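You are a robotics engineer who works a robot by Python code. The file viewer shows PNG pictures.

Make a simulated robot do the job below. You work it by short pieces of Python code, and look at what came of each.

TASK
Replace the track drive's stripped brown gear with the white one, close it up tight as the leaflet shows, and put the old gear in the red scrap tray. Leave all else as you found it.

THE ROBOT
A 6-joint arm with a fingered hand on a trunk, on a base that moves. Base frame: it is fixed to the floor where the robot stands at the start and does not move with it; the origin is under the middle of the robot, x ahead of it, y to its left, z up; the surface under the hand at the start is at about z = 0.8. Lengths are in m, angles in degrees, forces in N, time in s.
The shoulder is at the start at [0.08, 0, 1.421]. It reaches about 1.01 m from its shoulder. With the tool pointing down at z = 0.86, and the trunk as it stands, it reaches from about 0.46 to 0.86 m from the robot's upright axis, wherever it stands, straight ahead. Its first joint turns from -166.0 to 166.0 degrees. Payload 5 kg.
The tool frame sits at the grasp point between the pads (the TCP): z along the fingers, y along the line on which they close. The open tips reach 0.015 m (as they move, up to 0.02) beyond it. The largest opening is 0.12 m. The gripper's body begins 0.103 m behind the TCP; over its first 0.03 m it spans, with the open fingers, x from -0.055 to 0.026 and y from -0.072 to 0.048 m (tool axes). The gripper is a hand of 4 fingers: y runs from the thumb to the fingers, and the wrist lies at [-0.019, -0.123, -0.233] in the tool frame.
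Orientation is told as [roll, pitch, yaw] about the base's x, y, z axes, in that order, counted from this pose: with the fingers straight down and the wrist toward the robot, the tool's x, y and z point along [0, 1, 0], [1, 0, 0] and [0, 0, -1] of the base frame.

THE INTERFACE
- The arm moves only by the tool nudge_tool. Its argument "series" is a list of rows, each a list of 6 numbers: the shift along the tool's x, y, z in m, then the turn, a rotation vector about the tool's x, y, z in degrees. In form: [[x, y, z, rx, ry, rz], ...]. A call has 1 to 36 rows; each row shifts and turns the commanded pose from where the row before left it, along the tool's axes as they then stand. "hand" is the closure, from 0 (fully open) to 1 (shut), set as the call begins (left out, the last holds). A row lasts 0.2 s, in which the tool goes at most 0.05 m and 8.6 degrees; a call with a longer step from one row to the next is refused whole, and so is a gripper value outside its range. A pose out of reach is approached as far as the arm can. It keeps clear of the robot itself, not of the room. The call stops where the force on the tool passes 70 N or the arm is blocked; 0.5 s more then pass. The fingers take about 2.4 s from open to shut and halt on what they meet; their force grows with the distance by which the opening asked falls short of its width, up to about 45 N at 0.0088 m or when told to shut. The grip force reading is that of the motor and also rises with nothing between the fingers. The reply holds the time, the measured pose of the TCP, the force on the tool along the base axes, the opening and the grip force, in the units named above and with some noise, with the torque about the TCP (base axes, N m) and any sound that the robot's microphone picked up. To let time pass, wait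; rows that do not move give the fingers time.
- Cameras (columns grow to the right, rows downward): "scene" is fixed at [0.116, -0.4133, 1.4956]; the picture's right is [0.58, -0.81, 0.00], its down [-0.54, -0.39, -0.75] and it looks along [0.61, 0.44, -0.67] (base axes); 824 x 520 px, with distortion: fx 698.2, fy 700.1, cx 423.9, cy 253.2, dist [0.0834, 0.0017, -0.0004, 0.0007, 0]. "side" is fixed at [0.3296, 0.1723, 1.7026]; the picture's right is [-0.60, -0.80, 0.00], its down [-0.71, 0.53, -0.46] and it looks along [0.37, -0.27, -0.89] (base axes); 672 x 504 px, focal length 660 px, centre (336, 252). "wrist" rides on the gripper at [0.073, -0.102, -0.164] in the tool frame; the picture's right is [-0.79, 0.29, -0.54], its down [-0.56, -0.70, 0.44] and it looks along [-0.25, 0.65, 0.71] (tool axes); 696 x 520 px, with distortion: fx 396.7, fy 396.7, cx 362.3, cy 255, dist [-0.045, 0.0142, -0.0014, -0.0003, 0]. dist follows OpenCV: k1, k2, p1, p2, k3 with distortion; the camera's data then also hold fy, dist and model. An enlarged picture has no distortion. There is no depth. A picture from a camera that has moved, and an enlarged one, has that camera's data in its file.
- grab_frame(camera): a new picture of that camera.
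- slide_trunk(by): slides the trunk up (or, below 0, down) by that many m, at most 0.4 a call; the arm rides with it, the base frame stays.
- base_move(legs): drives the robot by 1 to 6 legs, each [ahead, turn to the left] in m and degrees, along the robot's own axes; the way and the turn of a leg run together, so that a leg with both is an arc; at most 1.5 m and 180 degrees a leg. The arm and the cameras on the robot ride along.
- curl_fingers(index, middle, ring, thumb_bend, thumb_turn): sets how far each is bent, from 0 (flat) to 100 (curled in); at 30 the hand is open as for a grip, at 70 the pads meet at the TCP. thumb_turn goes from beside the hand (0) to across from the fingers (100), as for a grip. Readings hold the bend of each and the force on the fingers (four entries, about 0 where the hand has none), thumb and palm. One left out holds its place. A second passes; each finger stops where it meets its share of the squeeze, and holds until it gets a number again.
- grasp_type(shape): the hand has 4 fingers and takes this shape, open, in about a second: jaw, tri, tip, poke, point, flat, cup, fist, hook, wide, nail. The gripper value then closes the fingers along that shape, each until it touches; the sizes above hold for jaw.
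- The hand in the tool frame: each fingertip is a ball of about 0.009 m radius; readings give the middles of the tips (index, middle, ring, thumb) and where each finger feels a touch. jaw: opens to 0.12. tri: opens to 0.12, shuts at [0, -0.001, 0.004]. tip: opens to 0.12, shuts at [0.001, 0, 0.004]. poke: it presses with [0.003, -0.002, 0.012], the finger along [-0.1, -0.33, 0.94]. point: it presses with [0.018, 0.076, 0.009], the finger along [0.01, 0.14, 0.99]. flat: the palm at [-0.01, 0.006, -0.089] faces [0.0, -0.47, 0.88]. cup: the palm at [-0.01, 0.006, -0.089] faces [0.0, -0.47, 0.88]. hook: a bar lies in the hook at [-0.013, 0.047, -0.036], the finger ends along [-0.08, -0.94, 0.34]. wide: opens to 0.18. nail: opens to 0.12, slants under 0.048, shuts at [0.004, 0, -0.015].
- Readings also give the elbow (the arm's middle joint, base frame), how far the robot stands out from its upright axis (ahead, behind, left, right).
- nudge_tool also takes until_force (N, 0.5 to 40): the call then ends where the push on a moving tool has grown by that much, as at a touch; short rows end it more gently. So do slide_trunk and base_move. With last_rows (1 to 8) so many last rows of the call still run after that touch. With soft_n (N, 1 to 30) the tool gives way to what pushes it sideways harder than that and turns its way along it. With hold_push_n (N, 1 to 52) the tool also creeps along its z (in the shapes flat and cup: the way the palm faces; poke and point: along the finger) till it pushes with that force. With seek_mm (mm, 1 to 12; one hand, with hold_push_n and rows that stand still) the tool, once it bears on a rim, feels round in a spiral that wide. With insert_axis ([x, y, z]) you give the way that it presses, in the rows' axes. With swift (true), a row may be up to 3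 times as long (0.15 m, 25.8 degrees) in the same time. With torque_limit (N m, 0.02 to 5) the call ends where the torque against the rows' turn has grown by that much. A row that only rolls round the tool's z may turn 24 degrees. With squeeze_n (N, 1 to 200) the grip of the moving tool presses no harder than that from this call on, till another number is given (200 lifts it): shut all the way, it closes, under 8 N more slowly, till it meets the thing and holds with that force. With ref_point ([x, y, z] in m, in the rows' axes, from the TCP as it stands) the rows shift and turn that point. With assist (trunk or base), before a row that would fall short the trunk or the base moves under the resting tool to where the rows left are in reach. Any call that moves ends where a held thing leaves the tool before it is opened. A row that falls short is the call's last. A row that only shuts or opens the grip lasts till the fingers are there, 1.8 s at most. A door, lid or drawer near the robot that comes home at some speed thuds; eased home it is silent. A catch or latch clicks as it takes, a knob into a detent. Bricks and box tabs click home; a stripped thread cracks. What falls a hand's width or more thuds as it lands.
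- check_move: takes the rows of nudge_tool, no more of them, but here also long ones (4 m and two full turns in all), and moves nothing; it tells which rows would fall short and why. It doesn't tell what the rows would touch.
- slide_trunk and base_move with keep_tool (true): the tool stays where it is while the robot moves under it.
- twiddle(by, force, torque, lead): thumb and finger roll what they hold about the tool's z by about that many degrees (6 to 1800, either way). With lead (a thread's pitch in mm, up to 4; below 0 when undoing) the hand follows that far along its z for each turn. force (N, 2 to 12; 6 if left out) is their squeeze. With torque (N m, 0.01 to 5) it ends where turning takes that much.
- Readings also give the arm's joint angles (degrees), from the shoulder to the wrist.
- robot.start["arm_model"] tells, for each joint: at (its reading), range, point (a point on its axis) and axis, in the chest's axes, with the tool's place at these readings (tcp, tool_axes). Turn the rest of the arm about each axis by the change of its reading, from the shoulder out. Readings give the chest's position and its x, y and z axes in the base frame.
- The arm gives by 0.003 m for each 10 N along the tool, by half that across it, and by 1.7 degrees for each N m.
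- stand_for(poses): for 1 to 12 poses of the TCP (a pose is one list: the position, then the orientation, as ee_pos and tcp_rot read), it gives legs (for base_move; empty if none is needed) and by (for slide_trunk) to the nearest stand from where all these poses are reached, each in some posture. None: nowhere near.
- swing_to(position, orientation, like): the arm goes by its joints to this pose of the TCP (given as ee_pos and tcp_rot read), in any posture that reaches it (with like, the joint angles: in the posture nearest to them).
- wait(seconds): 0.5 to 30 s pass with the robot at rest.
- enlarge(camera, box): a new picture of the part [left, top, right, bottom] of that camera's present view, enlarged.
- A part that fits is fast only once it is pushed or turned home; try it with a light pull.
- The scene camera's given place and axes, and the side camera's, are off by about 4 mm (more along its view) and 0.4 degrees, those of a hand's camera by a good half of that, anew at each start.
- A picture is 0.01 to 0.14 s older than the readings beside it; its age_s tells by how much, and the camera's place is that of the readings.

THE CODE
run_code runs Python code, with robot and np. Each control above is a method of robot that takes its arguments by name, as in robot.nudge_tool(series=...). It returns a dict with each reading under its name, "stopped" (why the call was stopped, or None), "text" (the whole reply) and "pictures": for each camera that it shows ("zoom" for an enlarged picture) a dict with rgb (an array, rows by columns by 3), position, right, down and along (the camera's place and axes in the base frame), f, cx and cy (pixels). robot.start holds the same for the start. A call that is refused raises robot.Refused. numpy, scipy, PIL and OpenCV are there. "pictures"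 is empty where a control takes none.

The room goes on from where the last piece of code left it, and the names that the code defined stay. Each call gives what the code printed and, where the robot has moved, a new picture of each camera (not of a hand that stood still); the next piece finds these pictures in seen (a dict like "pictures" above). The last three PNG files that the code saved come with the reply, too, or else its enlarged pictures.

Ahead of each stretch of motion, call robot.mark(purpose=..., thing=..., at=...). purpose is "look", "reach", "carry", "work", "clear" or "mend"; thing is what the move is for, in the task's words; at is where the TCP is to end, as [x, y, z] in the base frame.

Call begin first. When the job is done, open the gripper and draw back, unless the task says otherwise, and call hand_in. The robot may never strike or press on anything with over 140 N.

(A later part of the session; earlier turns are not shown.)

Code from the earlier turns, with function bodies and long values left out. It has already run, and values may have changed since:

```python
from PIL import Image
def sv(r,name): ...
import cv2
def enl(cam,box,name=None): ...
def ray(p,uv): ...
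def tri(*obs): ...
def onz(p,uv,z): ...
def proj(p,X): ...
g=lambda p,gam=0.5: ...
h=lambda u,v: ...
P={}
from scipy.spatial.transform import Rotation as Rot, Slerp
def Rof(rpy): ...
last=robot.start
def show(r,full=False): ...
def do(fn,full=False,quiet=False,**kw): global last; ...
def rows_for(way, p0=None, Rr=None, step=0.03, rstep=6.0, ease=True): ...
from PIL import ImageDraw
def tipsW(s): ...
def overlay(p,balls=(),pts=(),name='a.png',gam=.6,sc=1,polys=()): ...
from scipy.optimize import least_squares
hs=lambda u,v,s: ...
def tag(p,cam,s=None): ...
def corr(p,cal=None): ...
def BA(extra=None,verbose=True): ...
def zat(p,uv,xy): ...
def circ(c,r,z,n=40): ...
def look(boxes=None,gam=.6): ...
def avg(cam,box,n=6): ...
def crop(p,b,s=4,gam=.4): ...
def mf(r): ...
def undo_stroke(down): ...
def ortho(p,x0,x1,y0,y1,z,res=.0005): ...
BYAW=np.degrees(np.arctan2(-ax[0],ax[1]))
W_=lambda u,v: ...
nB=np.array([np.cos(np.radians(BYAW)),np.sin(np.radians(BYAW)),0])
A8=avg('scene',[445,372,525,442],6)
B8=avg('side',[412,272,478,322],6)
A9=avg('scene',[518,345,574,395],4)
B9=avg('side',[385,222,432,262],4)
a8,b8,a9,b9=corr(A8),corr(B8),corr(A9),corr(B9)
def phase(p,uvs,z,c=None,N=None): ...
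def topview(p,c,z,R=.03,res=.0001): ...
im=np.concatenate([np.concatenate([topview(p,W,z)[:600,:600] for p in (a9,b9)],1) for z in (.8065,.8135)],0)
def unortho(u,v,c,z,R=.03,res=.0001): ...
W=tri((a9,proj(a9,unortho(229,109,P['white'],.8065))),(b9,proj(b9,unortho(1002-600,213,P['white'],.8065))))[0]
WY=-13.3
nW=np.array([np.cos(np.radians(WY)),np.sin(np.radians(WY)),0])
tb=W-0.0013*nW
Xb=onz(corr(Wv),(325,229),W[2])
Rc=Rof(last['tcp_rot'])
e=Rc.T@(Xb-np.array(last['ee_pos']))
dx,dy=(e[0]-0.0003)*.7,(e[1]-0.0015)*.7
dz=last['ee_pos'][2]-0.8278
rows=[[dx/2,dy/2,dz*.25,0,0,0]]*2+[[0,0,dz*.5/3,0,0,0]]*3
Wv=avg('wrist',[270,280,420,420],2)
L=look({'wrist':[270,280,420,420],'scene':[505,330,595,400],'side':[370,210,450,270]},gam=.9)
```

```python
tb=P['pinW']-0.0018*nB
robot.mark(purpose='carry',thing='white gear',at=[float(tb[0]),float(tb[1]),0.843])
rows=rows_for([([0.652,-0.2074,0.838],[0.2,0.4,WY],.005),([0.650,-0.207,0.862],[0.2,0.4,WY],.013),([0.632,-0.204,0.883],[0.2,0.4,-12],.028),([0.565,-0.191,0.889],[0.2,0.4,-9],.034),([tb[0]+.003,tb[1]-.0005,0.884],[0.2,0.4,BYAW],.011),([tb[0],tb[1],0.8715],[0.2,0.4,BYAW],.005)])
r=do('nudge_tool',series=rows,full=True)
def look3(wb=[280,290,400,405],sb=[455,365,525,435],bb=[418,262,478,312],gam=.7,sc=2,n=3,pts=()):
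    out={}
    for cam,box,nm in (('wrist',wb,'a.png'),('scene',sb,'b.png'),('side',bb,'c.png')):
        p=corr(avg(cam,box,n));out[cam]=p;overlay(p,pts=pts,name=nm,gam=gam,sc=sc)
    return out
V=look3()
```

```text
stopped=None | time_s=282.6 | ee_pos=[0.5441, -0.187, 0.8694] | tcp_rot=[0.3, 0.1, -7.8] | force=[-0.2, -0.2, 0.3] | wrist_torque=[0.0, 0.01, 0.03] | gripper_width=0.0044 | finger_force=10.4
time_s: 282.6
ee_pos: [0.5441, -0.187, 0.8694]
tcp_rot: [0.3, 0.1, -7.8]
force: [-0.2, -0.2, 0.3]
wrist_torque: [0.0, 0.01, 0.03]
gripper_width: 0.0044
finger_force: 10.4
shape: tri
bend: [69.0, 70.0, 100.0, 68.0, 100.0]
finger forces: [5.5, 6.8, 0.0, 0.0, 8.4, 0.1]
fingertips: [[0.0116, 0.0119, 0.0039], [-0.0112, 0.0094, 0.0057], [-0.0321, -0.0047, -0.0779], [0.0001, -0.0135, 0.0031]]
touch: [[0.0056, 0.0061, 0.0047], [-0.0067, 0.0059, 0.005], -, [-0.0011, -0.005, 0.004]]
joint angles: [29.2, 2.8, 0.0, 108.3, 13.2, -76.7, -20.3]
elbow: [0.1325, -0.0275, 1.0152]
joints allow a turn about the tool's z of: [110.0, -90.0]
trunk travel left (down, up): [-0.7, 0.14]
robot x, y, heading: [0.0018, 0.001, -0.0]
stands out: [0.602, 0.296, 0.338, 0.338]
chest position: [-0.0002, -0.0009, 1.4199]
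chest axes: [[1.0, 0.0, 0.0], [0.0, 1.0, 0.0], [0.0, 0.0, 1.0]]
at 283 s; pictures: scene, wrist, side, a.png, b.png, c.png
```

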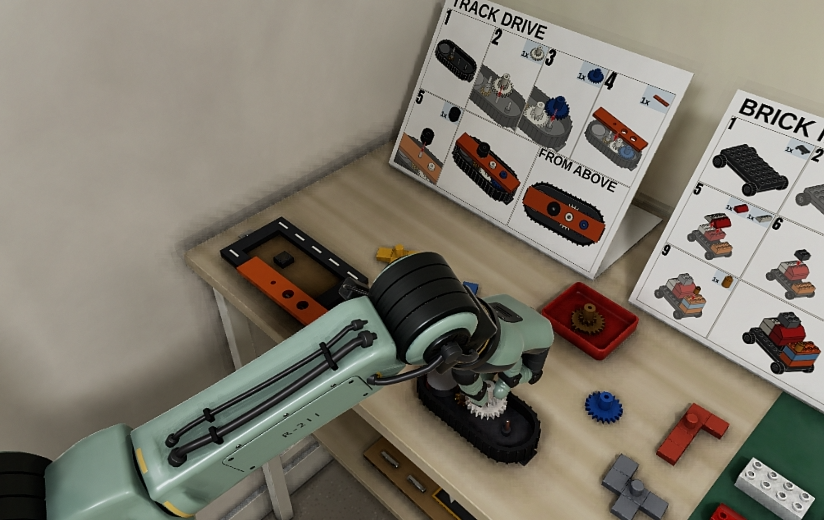

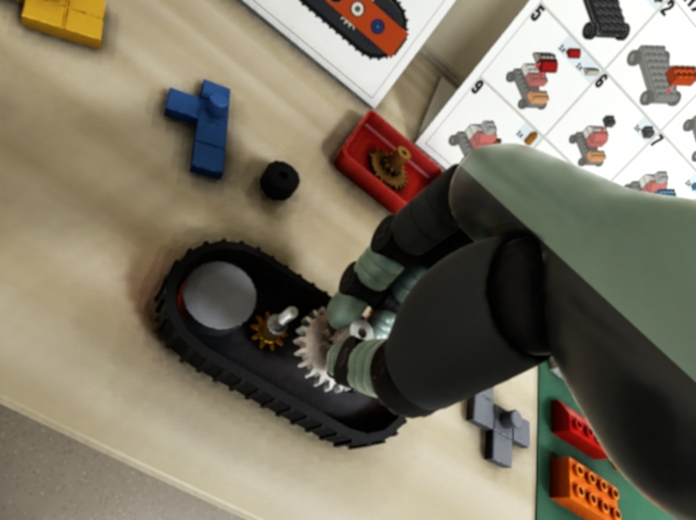

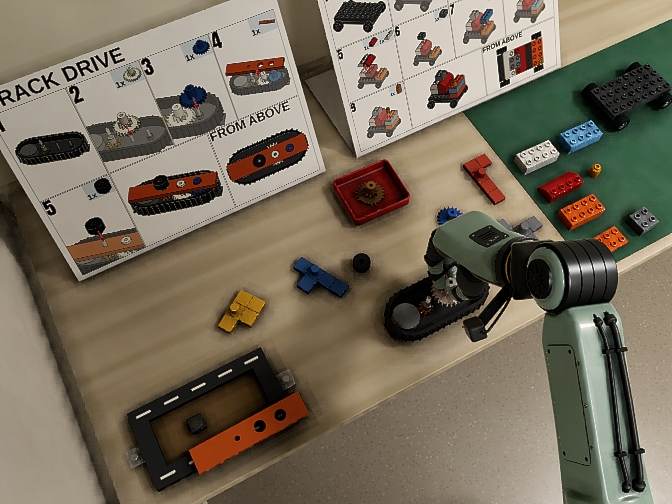

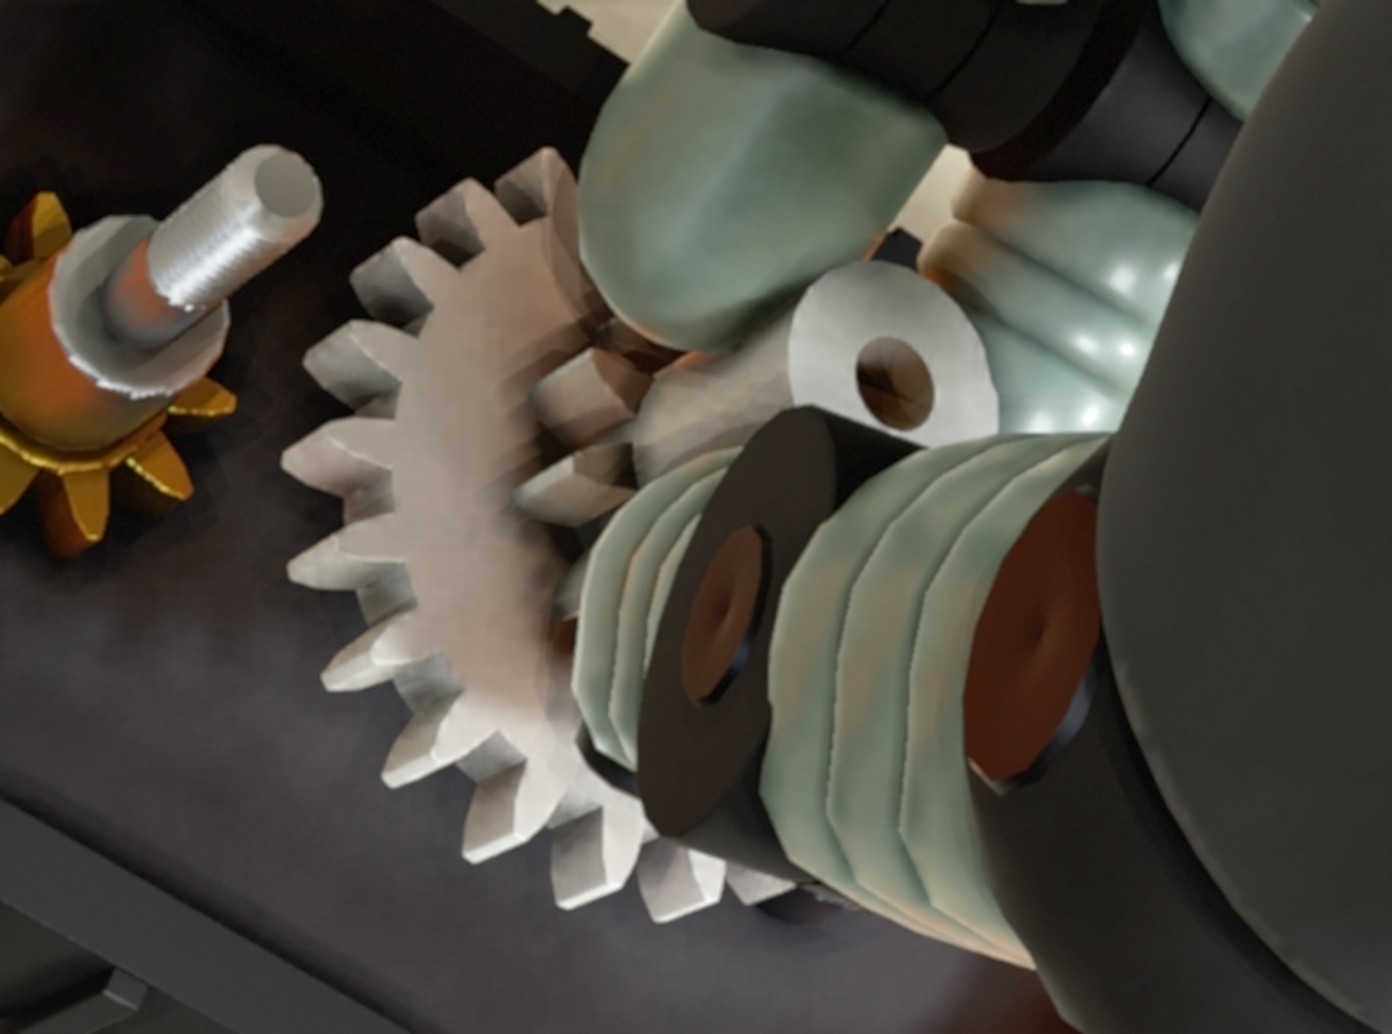

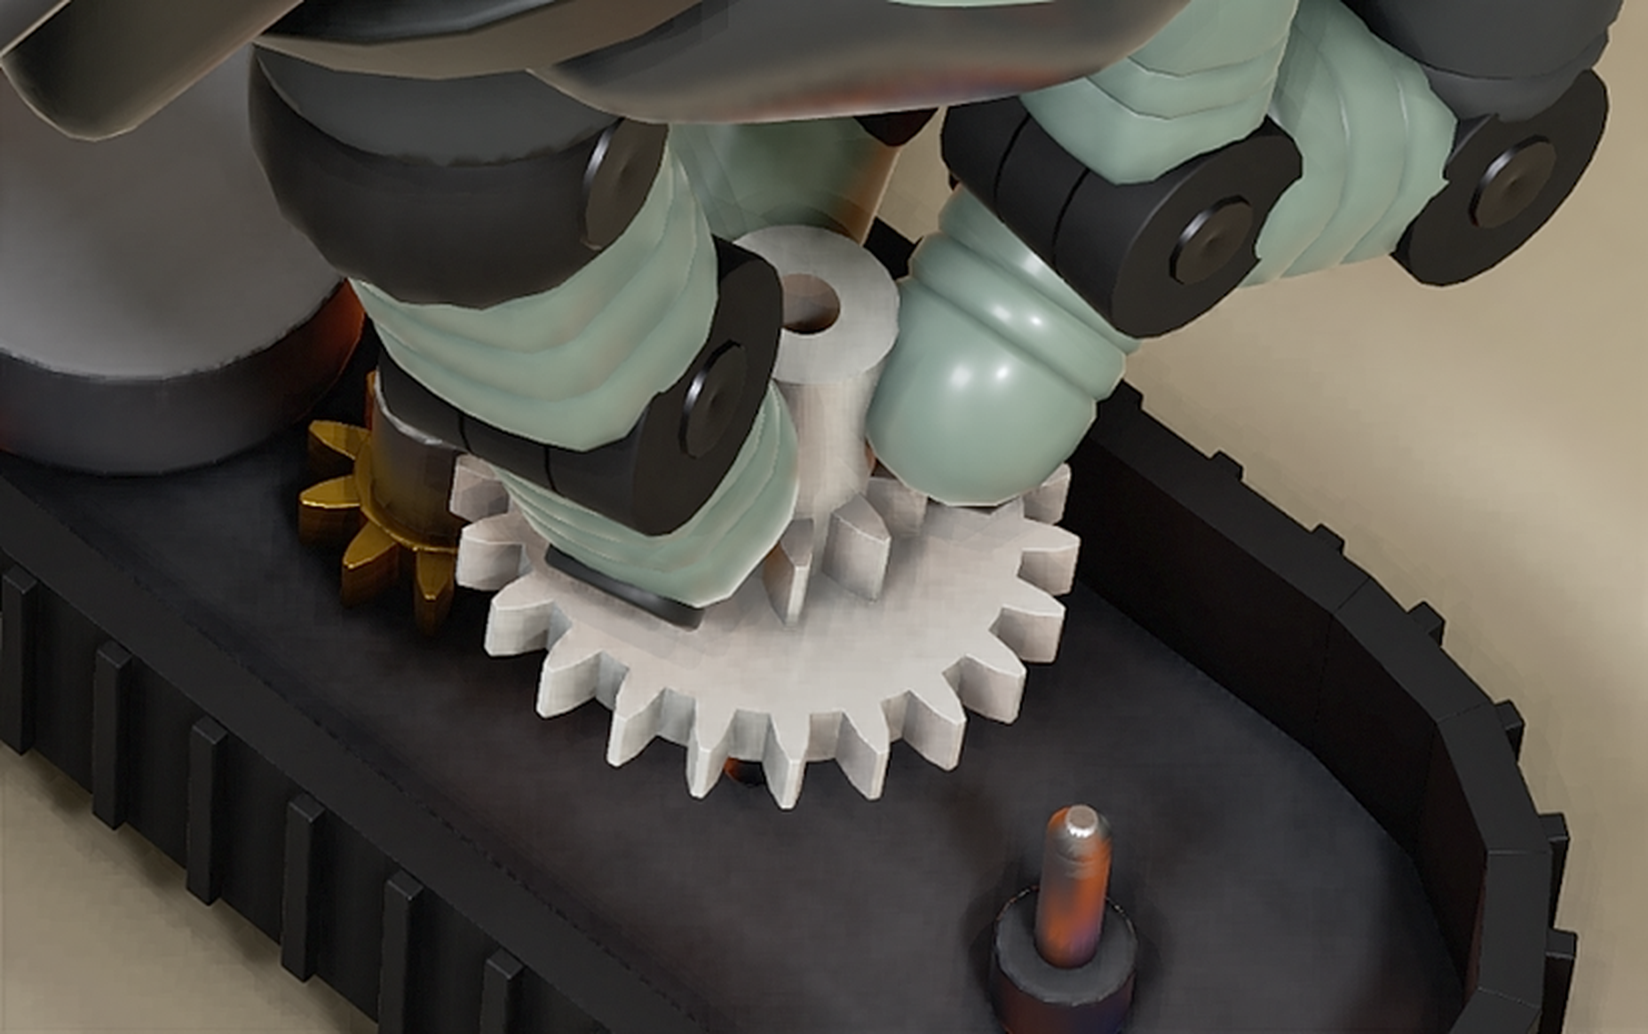

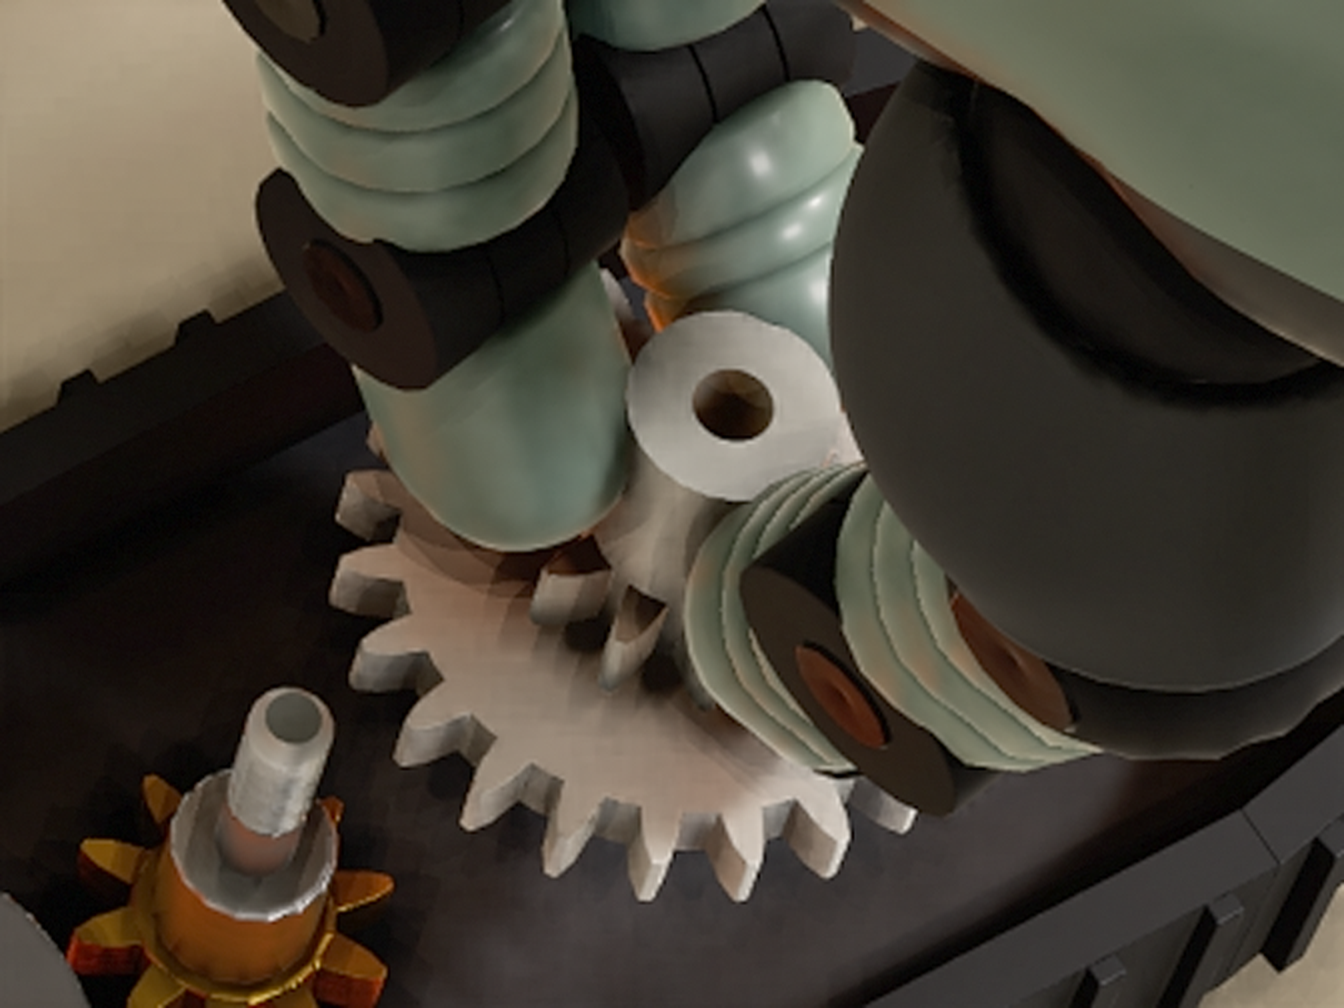

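```python
def fitgear(obs,x0,N,rt,tw,H,free_r=False):
    # obs: (pic,kind,uv) kind: 't' top tip,'b' bottom tip,'h' hub top ; x=(cx,cy,cz bottom,rx,ry,phase)
    def pts(x,kind):
        R=Rot.from_rotvec(np.radians([x[3],x[4],0])).as_matrix();rr=x[6] if free_r else rt
        if kind=='h': return [x[:3]+R@np.array([0,0,H])]
        a=np.radians(x[5]+360/N*np.arange(N))
        return [x[:3]+R@np.array([rr*np.cos(t),rr*np.sin(t),tw if kind=='t' else 0]) for t in a]
    def f(x):
        res=[]
        for p,k,uv in obs:
            d=np.array([proj(p,X) for X in pts(x,k)])-uv;sc=np.linalg.norm(x[:3]-p['position'])/p['f']*1000
            res+=list(d[np.argmin((d**2).sum(1))]*sc*(2 if k=='h' else 1))
        return np.array(res)
    best=None
    for ph in np.arange(0,360/N,360/N/4):
        x=np.array(list(x0)+[0,0,ph]+([rt] if free_r else []))
        s=least_squares(f,x,x_scale=[1e-3]*3+[1,1,1]+([1e-3] if free_r else []))
        if best is None or s.cost<best.cost: best=s
    x=best.x;x[5]%=360/N
    print('bottom',x[:3],'tilt rx,ry',x[3:5],'phase',round(x[5],2),'rms mm',np.sqrt(np.mean(best.fun**2)).round(3),x[6:],'hubtop',pts(x,'h')[0])
    return x
O=lambda p,k,l:[(p,k,np.array(h(*u))) for u in l]
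os_=O(V['scene'],'b',[(459,583),(490,655),(542,715),(613,766),(697,798),(787,808),(873,798),(949,769),(1011,722),(1055,660)])+O(V['scene'],'t',[(462,528),(494,601),(547,661),(618,713),(703,748),(792,758),(879,746),(958,717),(1021,670),(1062,610),(1078,541)])+O(V['scene'],'h',[(806,303)])
ob=O(V['side'],'b',[(334,600),(353,686),(399,762),(467,828),(551,876),(646,901),(740,900),(829,876)])+O(V['side'],'t',[(345,562),(365,648),(412,725),(481,791),(564,840),(657,866),(752,864),(841,839)])+O(V['side'],'h',[(734,404)])
ow=O(V['wrist'],'b',[(284,462),(290,573),(327,686),(388,783),(469,860),(563,908),(659,921)])+O(V['wrist'],'t',[(352,323),(327,424),(338,540),(378,657),(439,755),(521,835),(615,885),(714,896)])+O(V['wrist'],'h',[(895,383)])
x=fitgear(os_+ob,[.546,-.1865,.841],22,.0234,.006,.0294,True)
xw=fitgear(ow,[.546,-.1865,.841],22,x[6],.006,.0294)
print('pin',P['pinW'],'stud in wrist',onz(V['wrist'],h(285,184),P['stud'][2])-P['stud'])
print('want phase',81.63%(360/22))
```

```text
bottom [ 0.5447 -0.1858  0.8424] tilt rx,ry [2.2372 2.4328] phase 4.35 rms mm 0.186 [0.0236] hubtop [ 0.5459 -0.1869  0.8717]
bottom [ 0.544  -0.1845  0.8427] tilt rx,ry [3.3744 2.6051] phase 4.52 rms mm 0.119 [] hubtop [ 0.5454 -0.1863  0.8721]
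pin [ 0.5459 -0.1865  0.837 ] stud in wrist [-0.0004  0.0008  0.    ]
want phase 16.175454545454542
at 283 s; pictures: none, as the robot has not moved
```

```python
def move_obj(c,rv_deg,shift,n=3,**kw):
    # rigid move of the held thing: turn rv (base axes) about point c, then shift; relative to the present pose
    Rc=Rof(last['tcp_rot']);p=np.array(last['ee_pos']);dR=Rot.from_rotvec(np.radians(rv_deg)).as_matrix()
    q=np.array(c)+dR@(p-np.array(c))+np.array(shift);rv=Rc.T@np.array(rv_deg,float)
    rows=[];Rk=Rc
    for i in range(n):
        rows.append([float(v) for v in list(Rk.T@(q-p)/n)+list(rv/n)]);Rk=Rk@Rot.from_rotvec(np.radians(rv/n)).as_matrix()
    print('aim',q)
    return do('nudge_tool',series=rows,**kw)
def gray(p): return cv2.cvtColor(g(p,.6),cv2.COLOR_RGB2GRAY)
def gpt(x,k,i,N,rt,tw,H):
    R=Rot.from_rotvec(np.radians([x[3],x[4],0])).as_matrix()
    if k=='h': return x[:3]+R@np.array([0,0,H])
    t=np.radians(x[5]+360/N*i);return x[:3]+R@np.array([rt*np.cos(t),rt*np.sin(t),tw if k=='t' else 0])
def track(obs,Vn,x_old,x_new,G,win=9):
    out=[]
    for p,k,uv in obs:
        q=Vn[p['cam']];i=int(np.argmin([np.linalg.norm(proj(p,gpt(x_old,k,i,*G))-uv) for i in range(G[0])]))
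        guess=proj(q,gpt(x_new,k,i,*G));w_=win*(2 if k=='h' else 1);sr=22
        a=gray(p);b_=gray(q)
        T=cv2.getRectSubPix(a,(2*w_+1,2*w_+1),tuple(map(float,uv)));S=cv2.getRectSubPix(b_,(2*(w_+sr)+1,)*2,tuple(map(float,guess)))
        m=cv2.matchTemplate(S,T,cv2.TM_CCOEFF_NORMED);_,mx,_,l=cv2.minMaxLoc(m)
        if mx>.8 and 0<l[0]<2*sr and 0<l[1]<2*sr:
            sx=.5*(m[l[1],l[0]-1]-m[l[1],l[0]+1])/(m[l[1],l[0]-1]-2*mx+m[l[1],l[0]+1]-1e-9);sy=.5*(m[l[1]-1,l[0]]-m[l[1]+1,l[0]])/(m[l[1]-1,l[0]]-2*mx+m[l[1]+1,l[0]]-1e-9)
            out.append((q,k,guess+np.array([l[0]+sx-sr,l[1]+sy-sr])))
    print('tracked',len(out),'of',len(obs));return out
def showfit(Vn,x,G,obs=(),sc=1.5):
    for cam,nm in (('wrist','a.png'),('scene','b.png'),('side','c.png')):
        overlay(Vn[cam],polys=[[gpt(x,k,i,*G) for k in 'tbh' for i in range(G[0])]],name=nm,gam=.7,sc=sc)
        im=Image.open(nm);d=ImageDraw.Draw(im)
        for p,k,uv in obs:
            if p['cam']==cam: u=(uv+.5)*sc-.5;d.ellipse([u[0]-4,u[1]-4,u[0]+4,u[1]+4],outline=(255,0,0))
        im.save(nm)
GW=(22,.0236,.006,.0294)
xo=x[:6].copy();c=np.array([.5446,-.1857,.8424])
tgt=np.array([P['pinW'][0],P['pinW'][1],.8395])
r=move_obj(c,[-2.6,-2.5,-4.6],tgt-c,n=4)
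V2=look3();xn=np.array(list(tgt)+[0,0,xo[5]-4.6])
o2=track(os_+ob,V2,xo,xn,GW);x2=fitgear(o2,tgt,*GW)
showfit(V2,x2,GW,o2)
```

```text
aim [ 0.5441 -0.1864  0.8665]
stopped=None | time_s=283.8 | ee_pos=[0.544, -0.1869, 0.8675] | tcp_rot=[-2.1, -3.0, -12.5] | force=[-0.4, -0.8, -0.6] | wrist_torque=[0.03, 0.0, 0.01] | gripper_width=0.005 | finger_force=10.4
tracked 38 of 39
bottom [ 0.5466 -0.1865  0.84  ] tilt rx,ry [-0.3281  0.3726] phase 0.77 rms mm 0.178 [] hubtop [ 0.5468 -0.1864  0.8694]
at 284 s; pictures: scene, wrist, side, a.png, b.png, c.png
```

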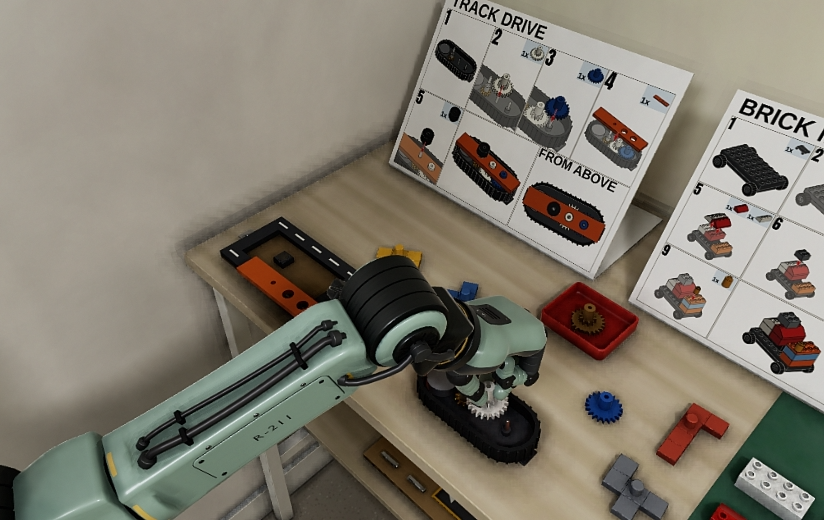

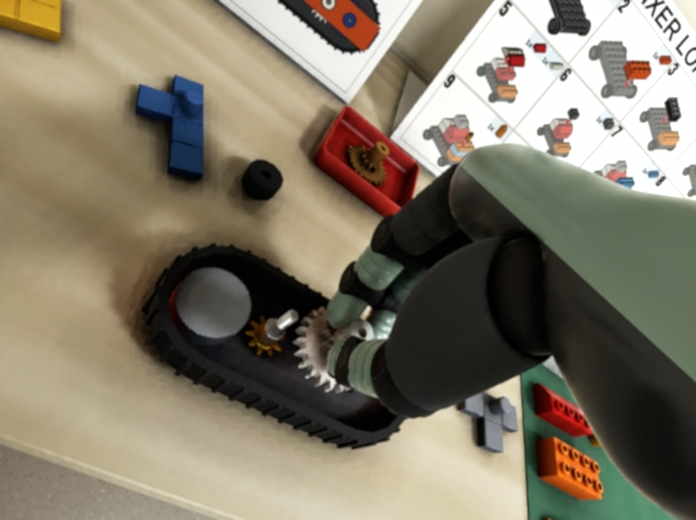

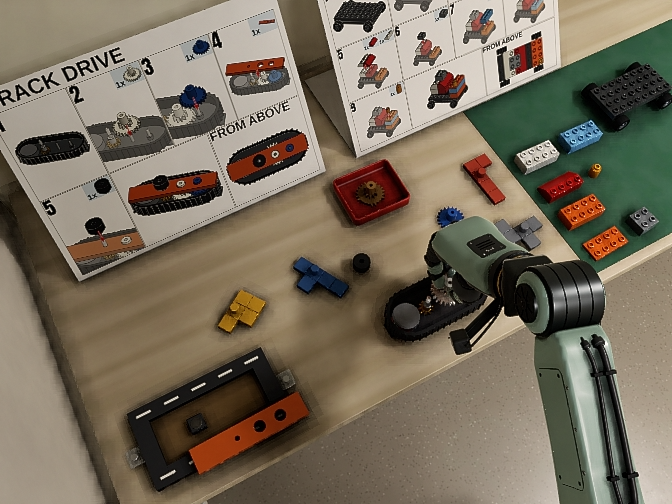

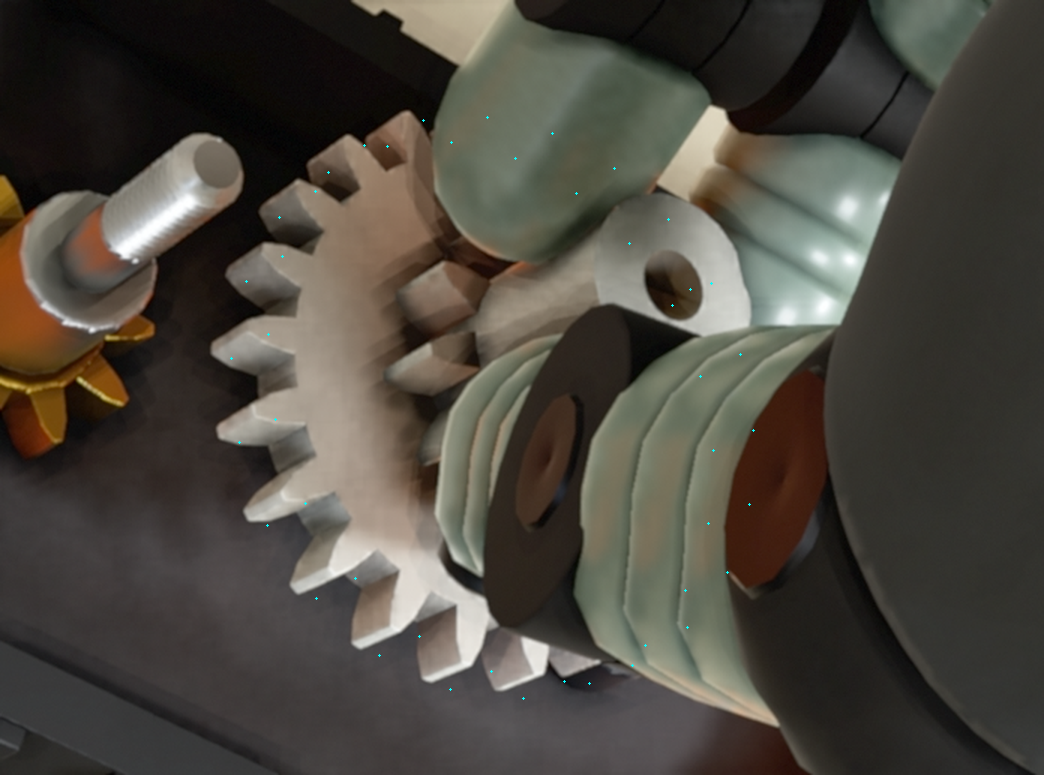

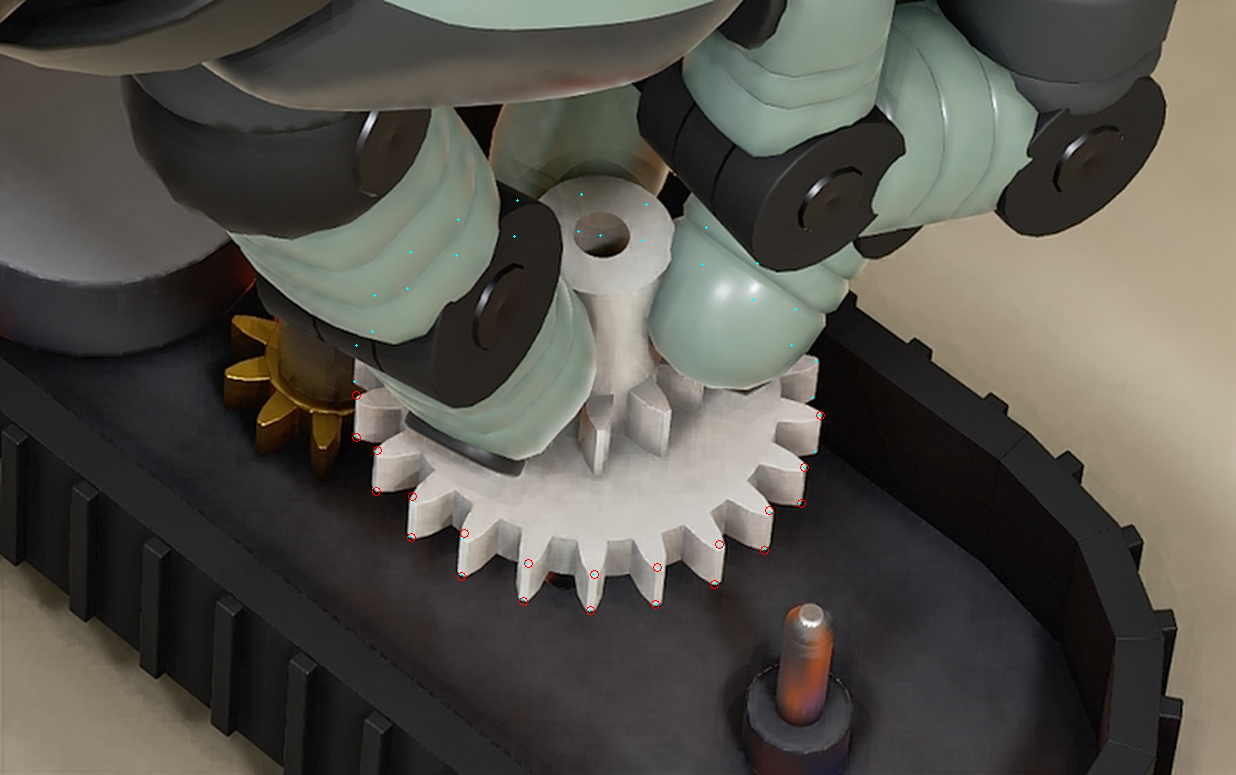

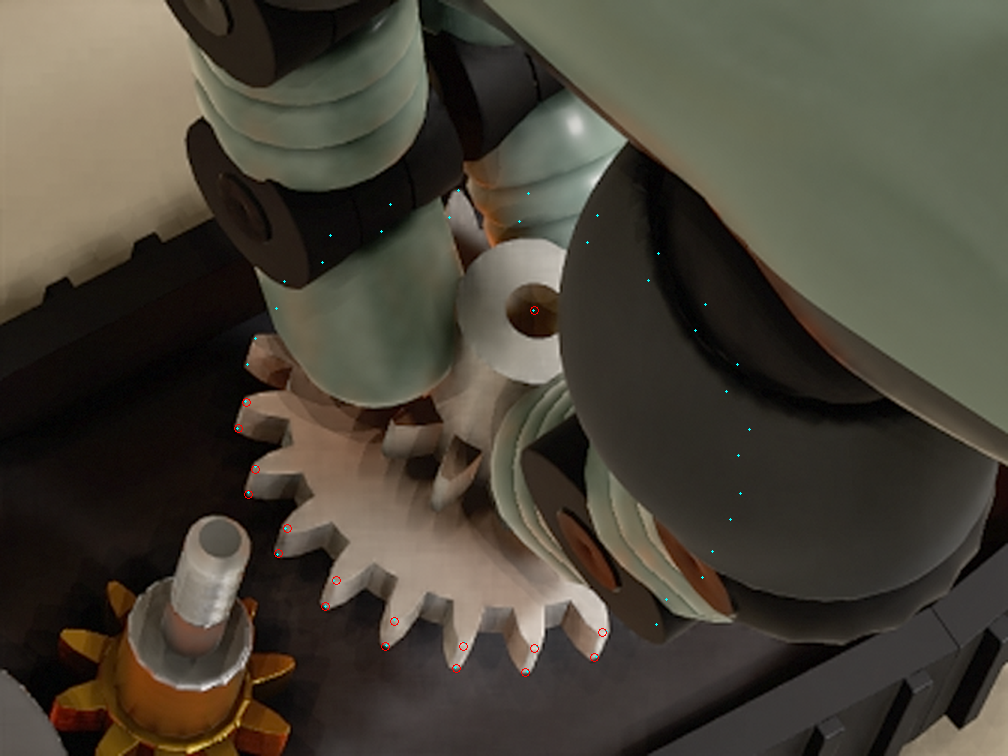

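```python
def wrows(steps,yaw=0.):
    Rc=Rof(last['tcp_rot']);n=len(steps);rv=Rc.T@np.array([0,0,yaw/n])
    return [[float(v) for v in list(Rc.T@np.array(s,float))+list(rv)] for s in steps]
robot.mark(purpose='work',thing='white gear',at=[0.544,-0.1869,0.842])
r=do('nudge_tool',series=wrows([[-.00025,0,-.001]]*2+[[0,0,-.0015]]*4+[[0,0,-.002]]*3,yaw=-0.9),until_force=3,full=True)
V3=look3();dz=last['ee_pos'][2]-0.8675;xn=np.array([P['pinW'][0],P['pinW'][1],.84+dz,0,0,0.])
o3=track(o2,V3,x2,xn,GW);x3=fitgear(o3,xn[:3],*GW)
showfit(V3,x3,GW,o3)
```

```text
stopped=None | time_s=285.8 | ee_pos=[0.5439, -0.1857, 0.8528] | tcp_rot=[-2.1, -3.0, -13.3] | force=[-0.4, 0.2, -0.4] | wrist_torque=[0.02, 0.0, 0.04] | gripper_width=0.005 | finger_force=9.8
time_s: 285.8
ee_pos: [0.5439, -0.1857, 0.8528]
tcp_rot: [-2.1, -3.0, -13.3]
force: [-0.4, 0.2, -0.4]
wrist_torque: [0.02, 0.0, 0.04]
gripper_width: 0.005
finger_force: 9.8
shape: tri
bend: [70.0, 69.0, 100.0, 68.0, 100.0]
finger forces: [5.3, 7.7, 0.1, 0.1, 8.8, 0.0]
fingertips: [[0.0116, 0.0119, 0.0039], [-0.0112, 0.0094, 0.0057], [-0.0321, -0.0047, -0.0779], [-0.0004, -0.0119, 0.0027]]
touch: [[0.0062, 0.0063, 0.0045], [-0.0059, 0.0068, 0.0053], -, [-0.0011, -0.0047, 0.0039]]
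joint angles: [26.7, -0.7, 0.0, 108.4, 7.4, -68.4, -14.2]
elbow: [0.1094, -0.0152, 1.0106]
joints allow a turn about the tool's z of: [110.0, -100.0]
trunk travel left (down, up): [-0.7, 0.14]
robot x, y, heading: [0.0018, 0.001, -0.0]
stands out: [0.599, 0.296, 0.338, 0.338]
chest position: [-0.0002, -0.001, 1.4199]
chest axes: [[1.0, 0.0, -0.0001], [0.0, 1.0, 0.0001], [0.0001, -0.0001, 1.0]]
tracked 36 of 38
bottom [ 0.5455 -0.1869  0.8263] tilt rx,ry [ 0.0429 -0.1564] phase 16.19 rms mm 0.217 [] hubtop [ 0.5454 -0.1869  0.8557]
at 286 s; pictures: scene, wrist, side, a.png, b.png, c.png
```

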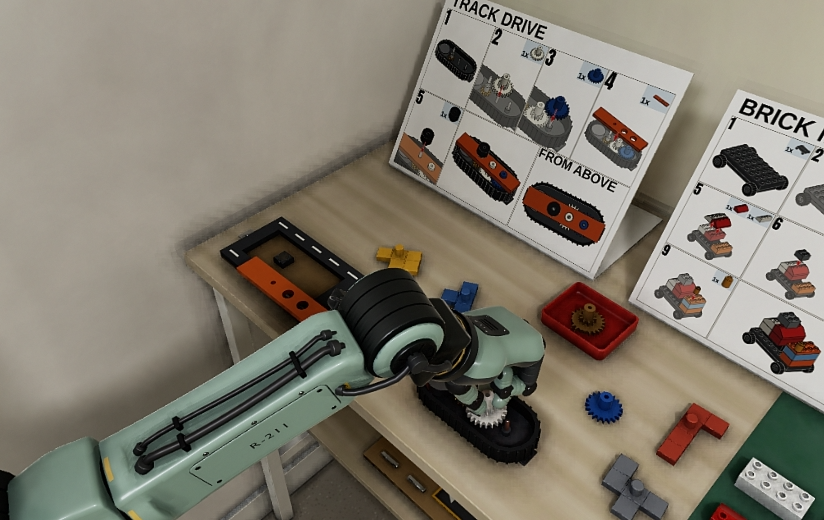

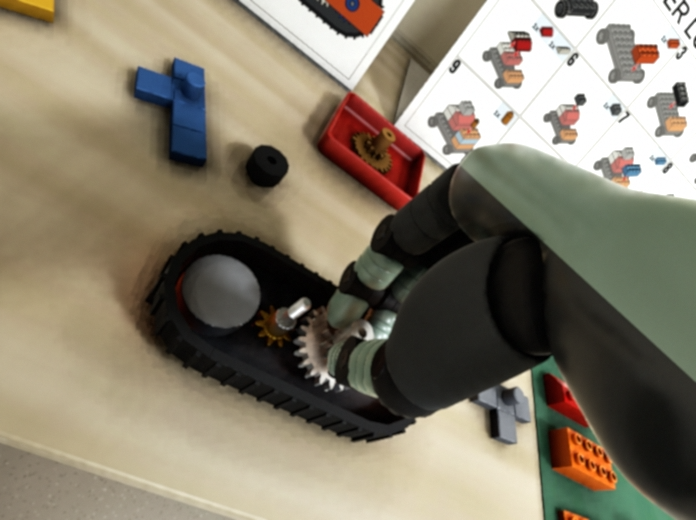

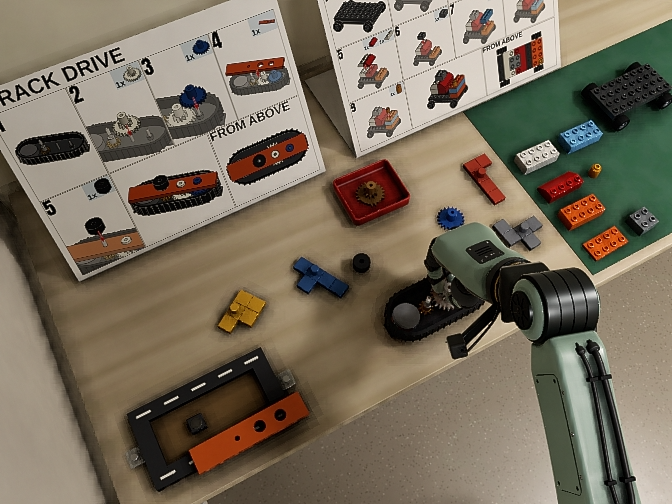

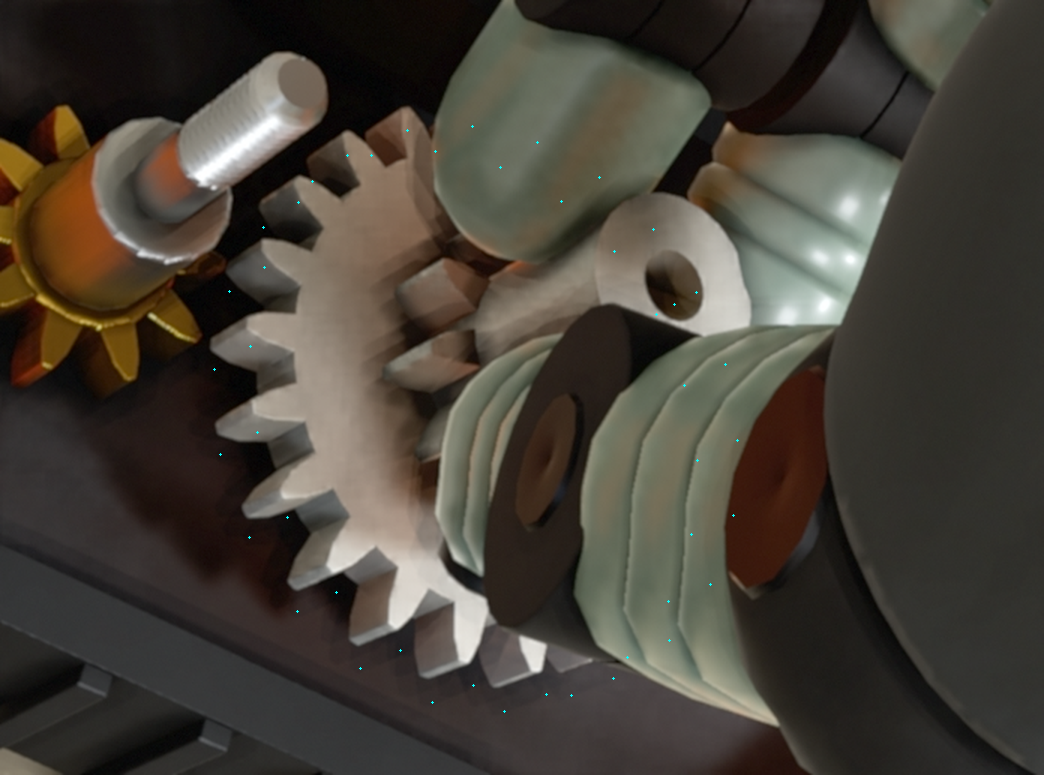

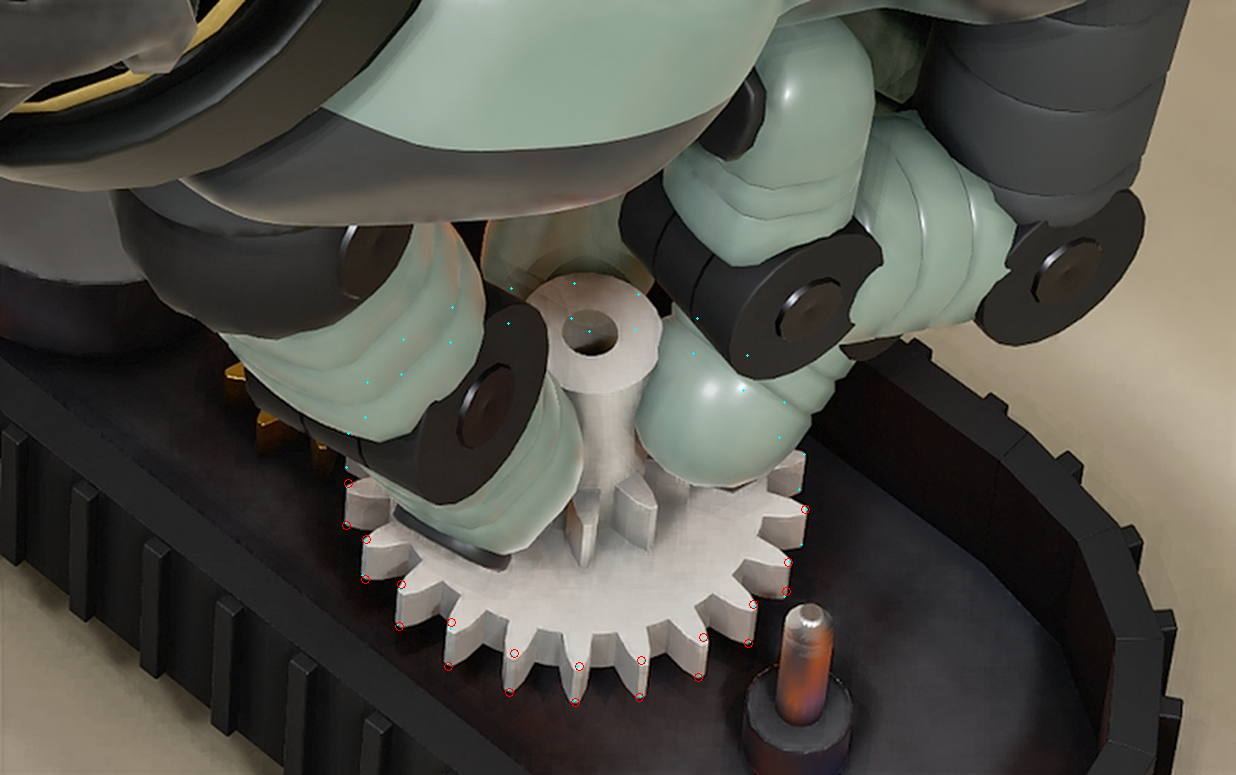

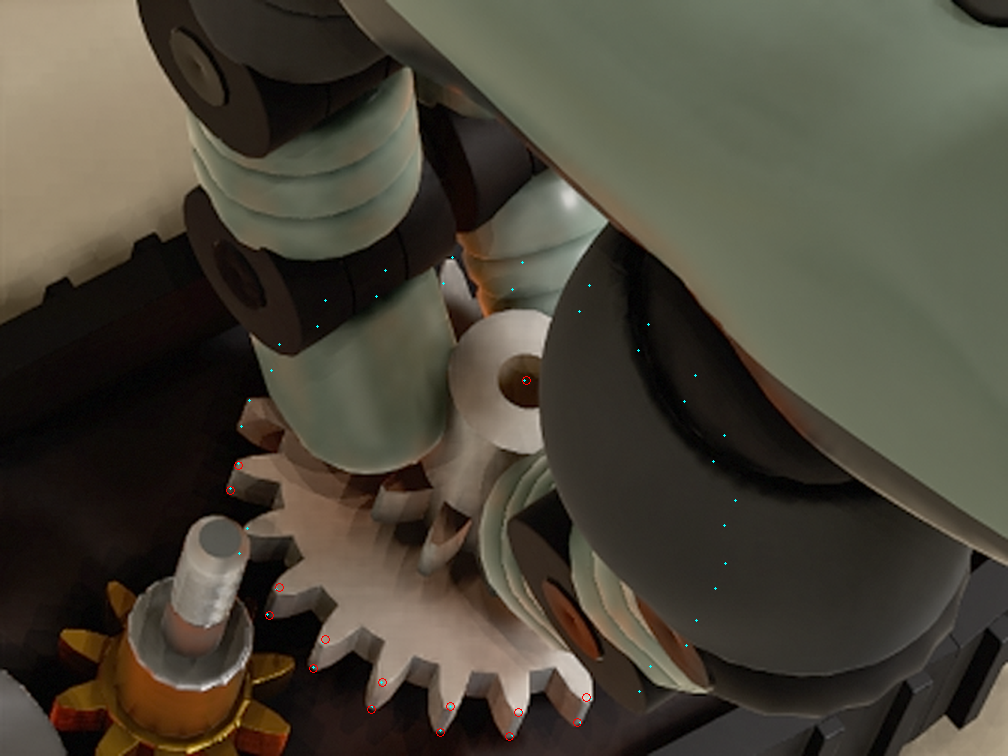

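```python
r=do('nudge_tool',series=wrows([[0,0,-.002]]*8),until_force=3.5,full=True)
V4=look3();dz=last['ee_pos'][2]-0.8528;xn=np.array([P['pinW'][0],P['pinW'][1],x3[2]+dz,0,0,x3[5]])
o4=track(o3,V4,x3,xn,GW);x4=fitgear(o4,xn[:3],*GW)
showfit(V4,x4,GW,o4)
```

```text
stopped=stopped in row 8: the force on the tool changed by as much as was asked; the commanded pose now lies on the row's line, as far along as the tool got | time_s=288.0 | ee_pos=[0.5448, -0.1853, 0.8414] | tcp_rot=[-2.0, -3.1, -13.3] | force=[-0.1, 0.2, 0.4] | wrist_torque=[0.01, 0.01, -0.01] | gripper_width=0.0048 | finger_force=10.1
time_s: 288.0
ee_pos: [0.5448, -0.1853, 0.8414]
tcp_rot: [-2.0, -3.1, -13.3]
force: [-0.1, 0.2, 0.4]
wrist_torque: [0.01, 0.01, -0.01]
gripper_width: 0.0048
finger_force: 10.1
shape: tri
bend: [69.0, 69.0, 100.0, 68.0, 100.0]
finger forces: [4.4, 8.6, 0.0, 0.0, 9.1, 0.1]
fingertips: [[0.0106, 0.0112, 0.0055], [-0.0112, 0.0094, 0.0057], [-0.0321, -0.0047, -0.0779], [-0.0004, -0.0119, 0.0027]]
touch: [[0.0062, 0.0058, 0.0042], [-0.006, 0.0059, 0.0054], -, [-0.0006, -0.0047, 0.0036]]
joint angles: [26.5, -1.0, 0.0, 106.8, 7.4, -66.4, -14.3]
elbow: [0.1066, -0.0135, 1.0149]
joints allow a turn about the tool's z of: [110.0, -110.0]
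trunk travel left (down, up): [-0.7, 0.14]
robot x, y, heading: [0.0018, 0.001, -0.0]
stands out: [0.6, 0.296, 0.338, 0.338]
chest position: [-0.0005, -0.0009, 1.4199]
chest axes: [[1.0, 0.0, 0.0002], [0.0, 1.0, 0.0], [-0.0002, 0.0, 1.0]]
stopped in row 8: the force on the tool changed by as much as was asked; the commanded pose now lies on the row's line, as far along as the tool got
tracked 27 of 36
bottom [ 0.5459 -0.186   0.8145] tilt rx,ry [0.362 1.33 ] phase 0.83 rms mm 0.665 [] hubtop [ 0.5466 -0.1862  0.8439]
at 288 s; pictures: scene, wrist, side, a.png, b.png, c.png
```

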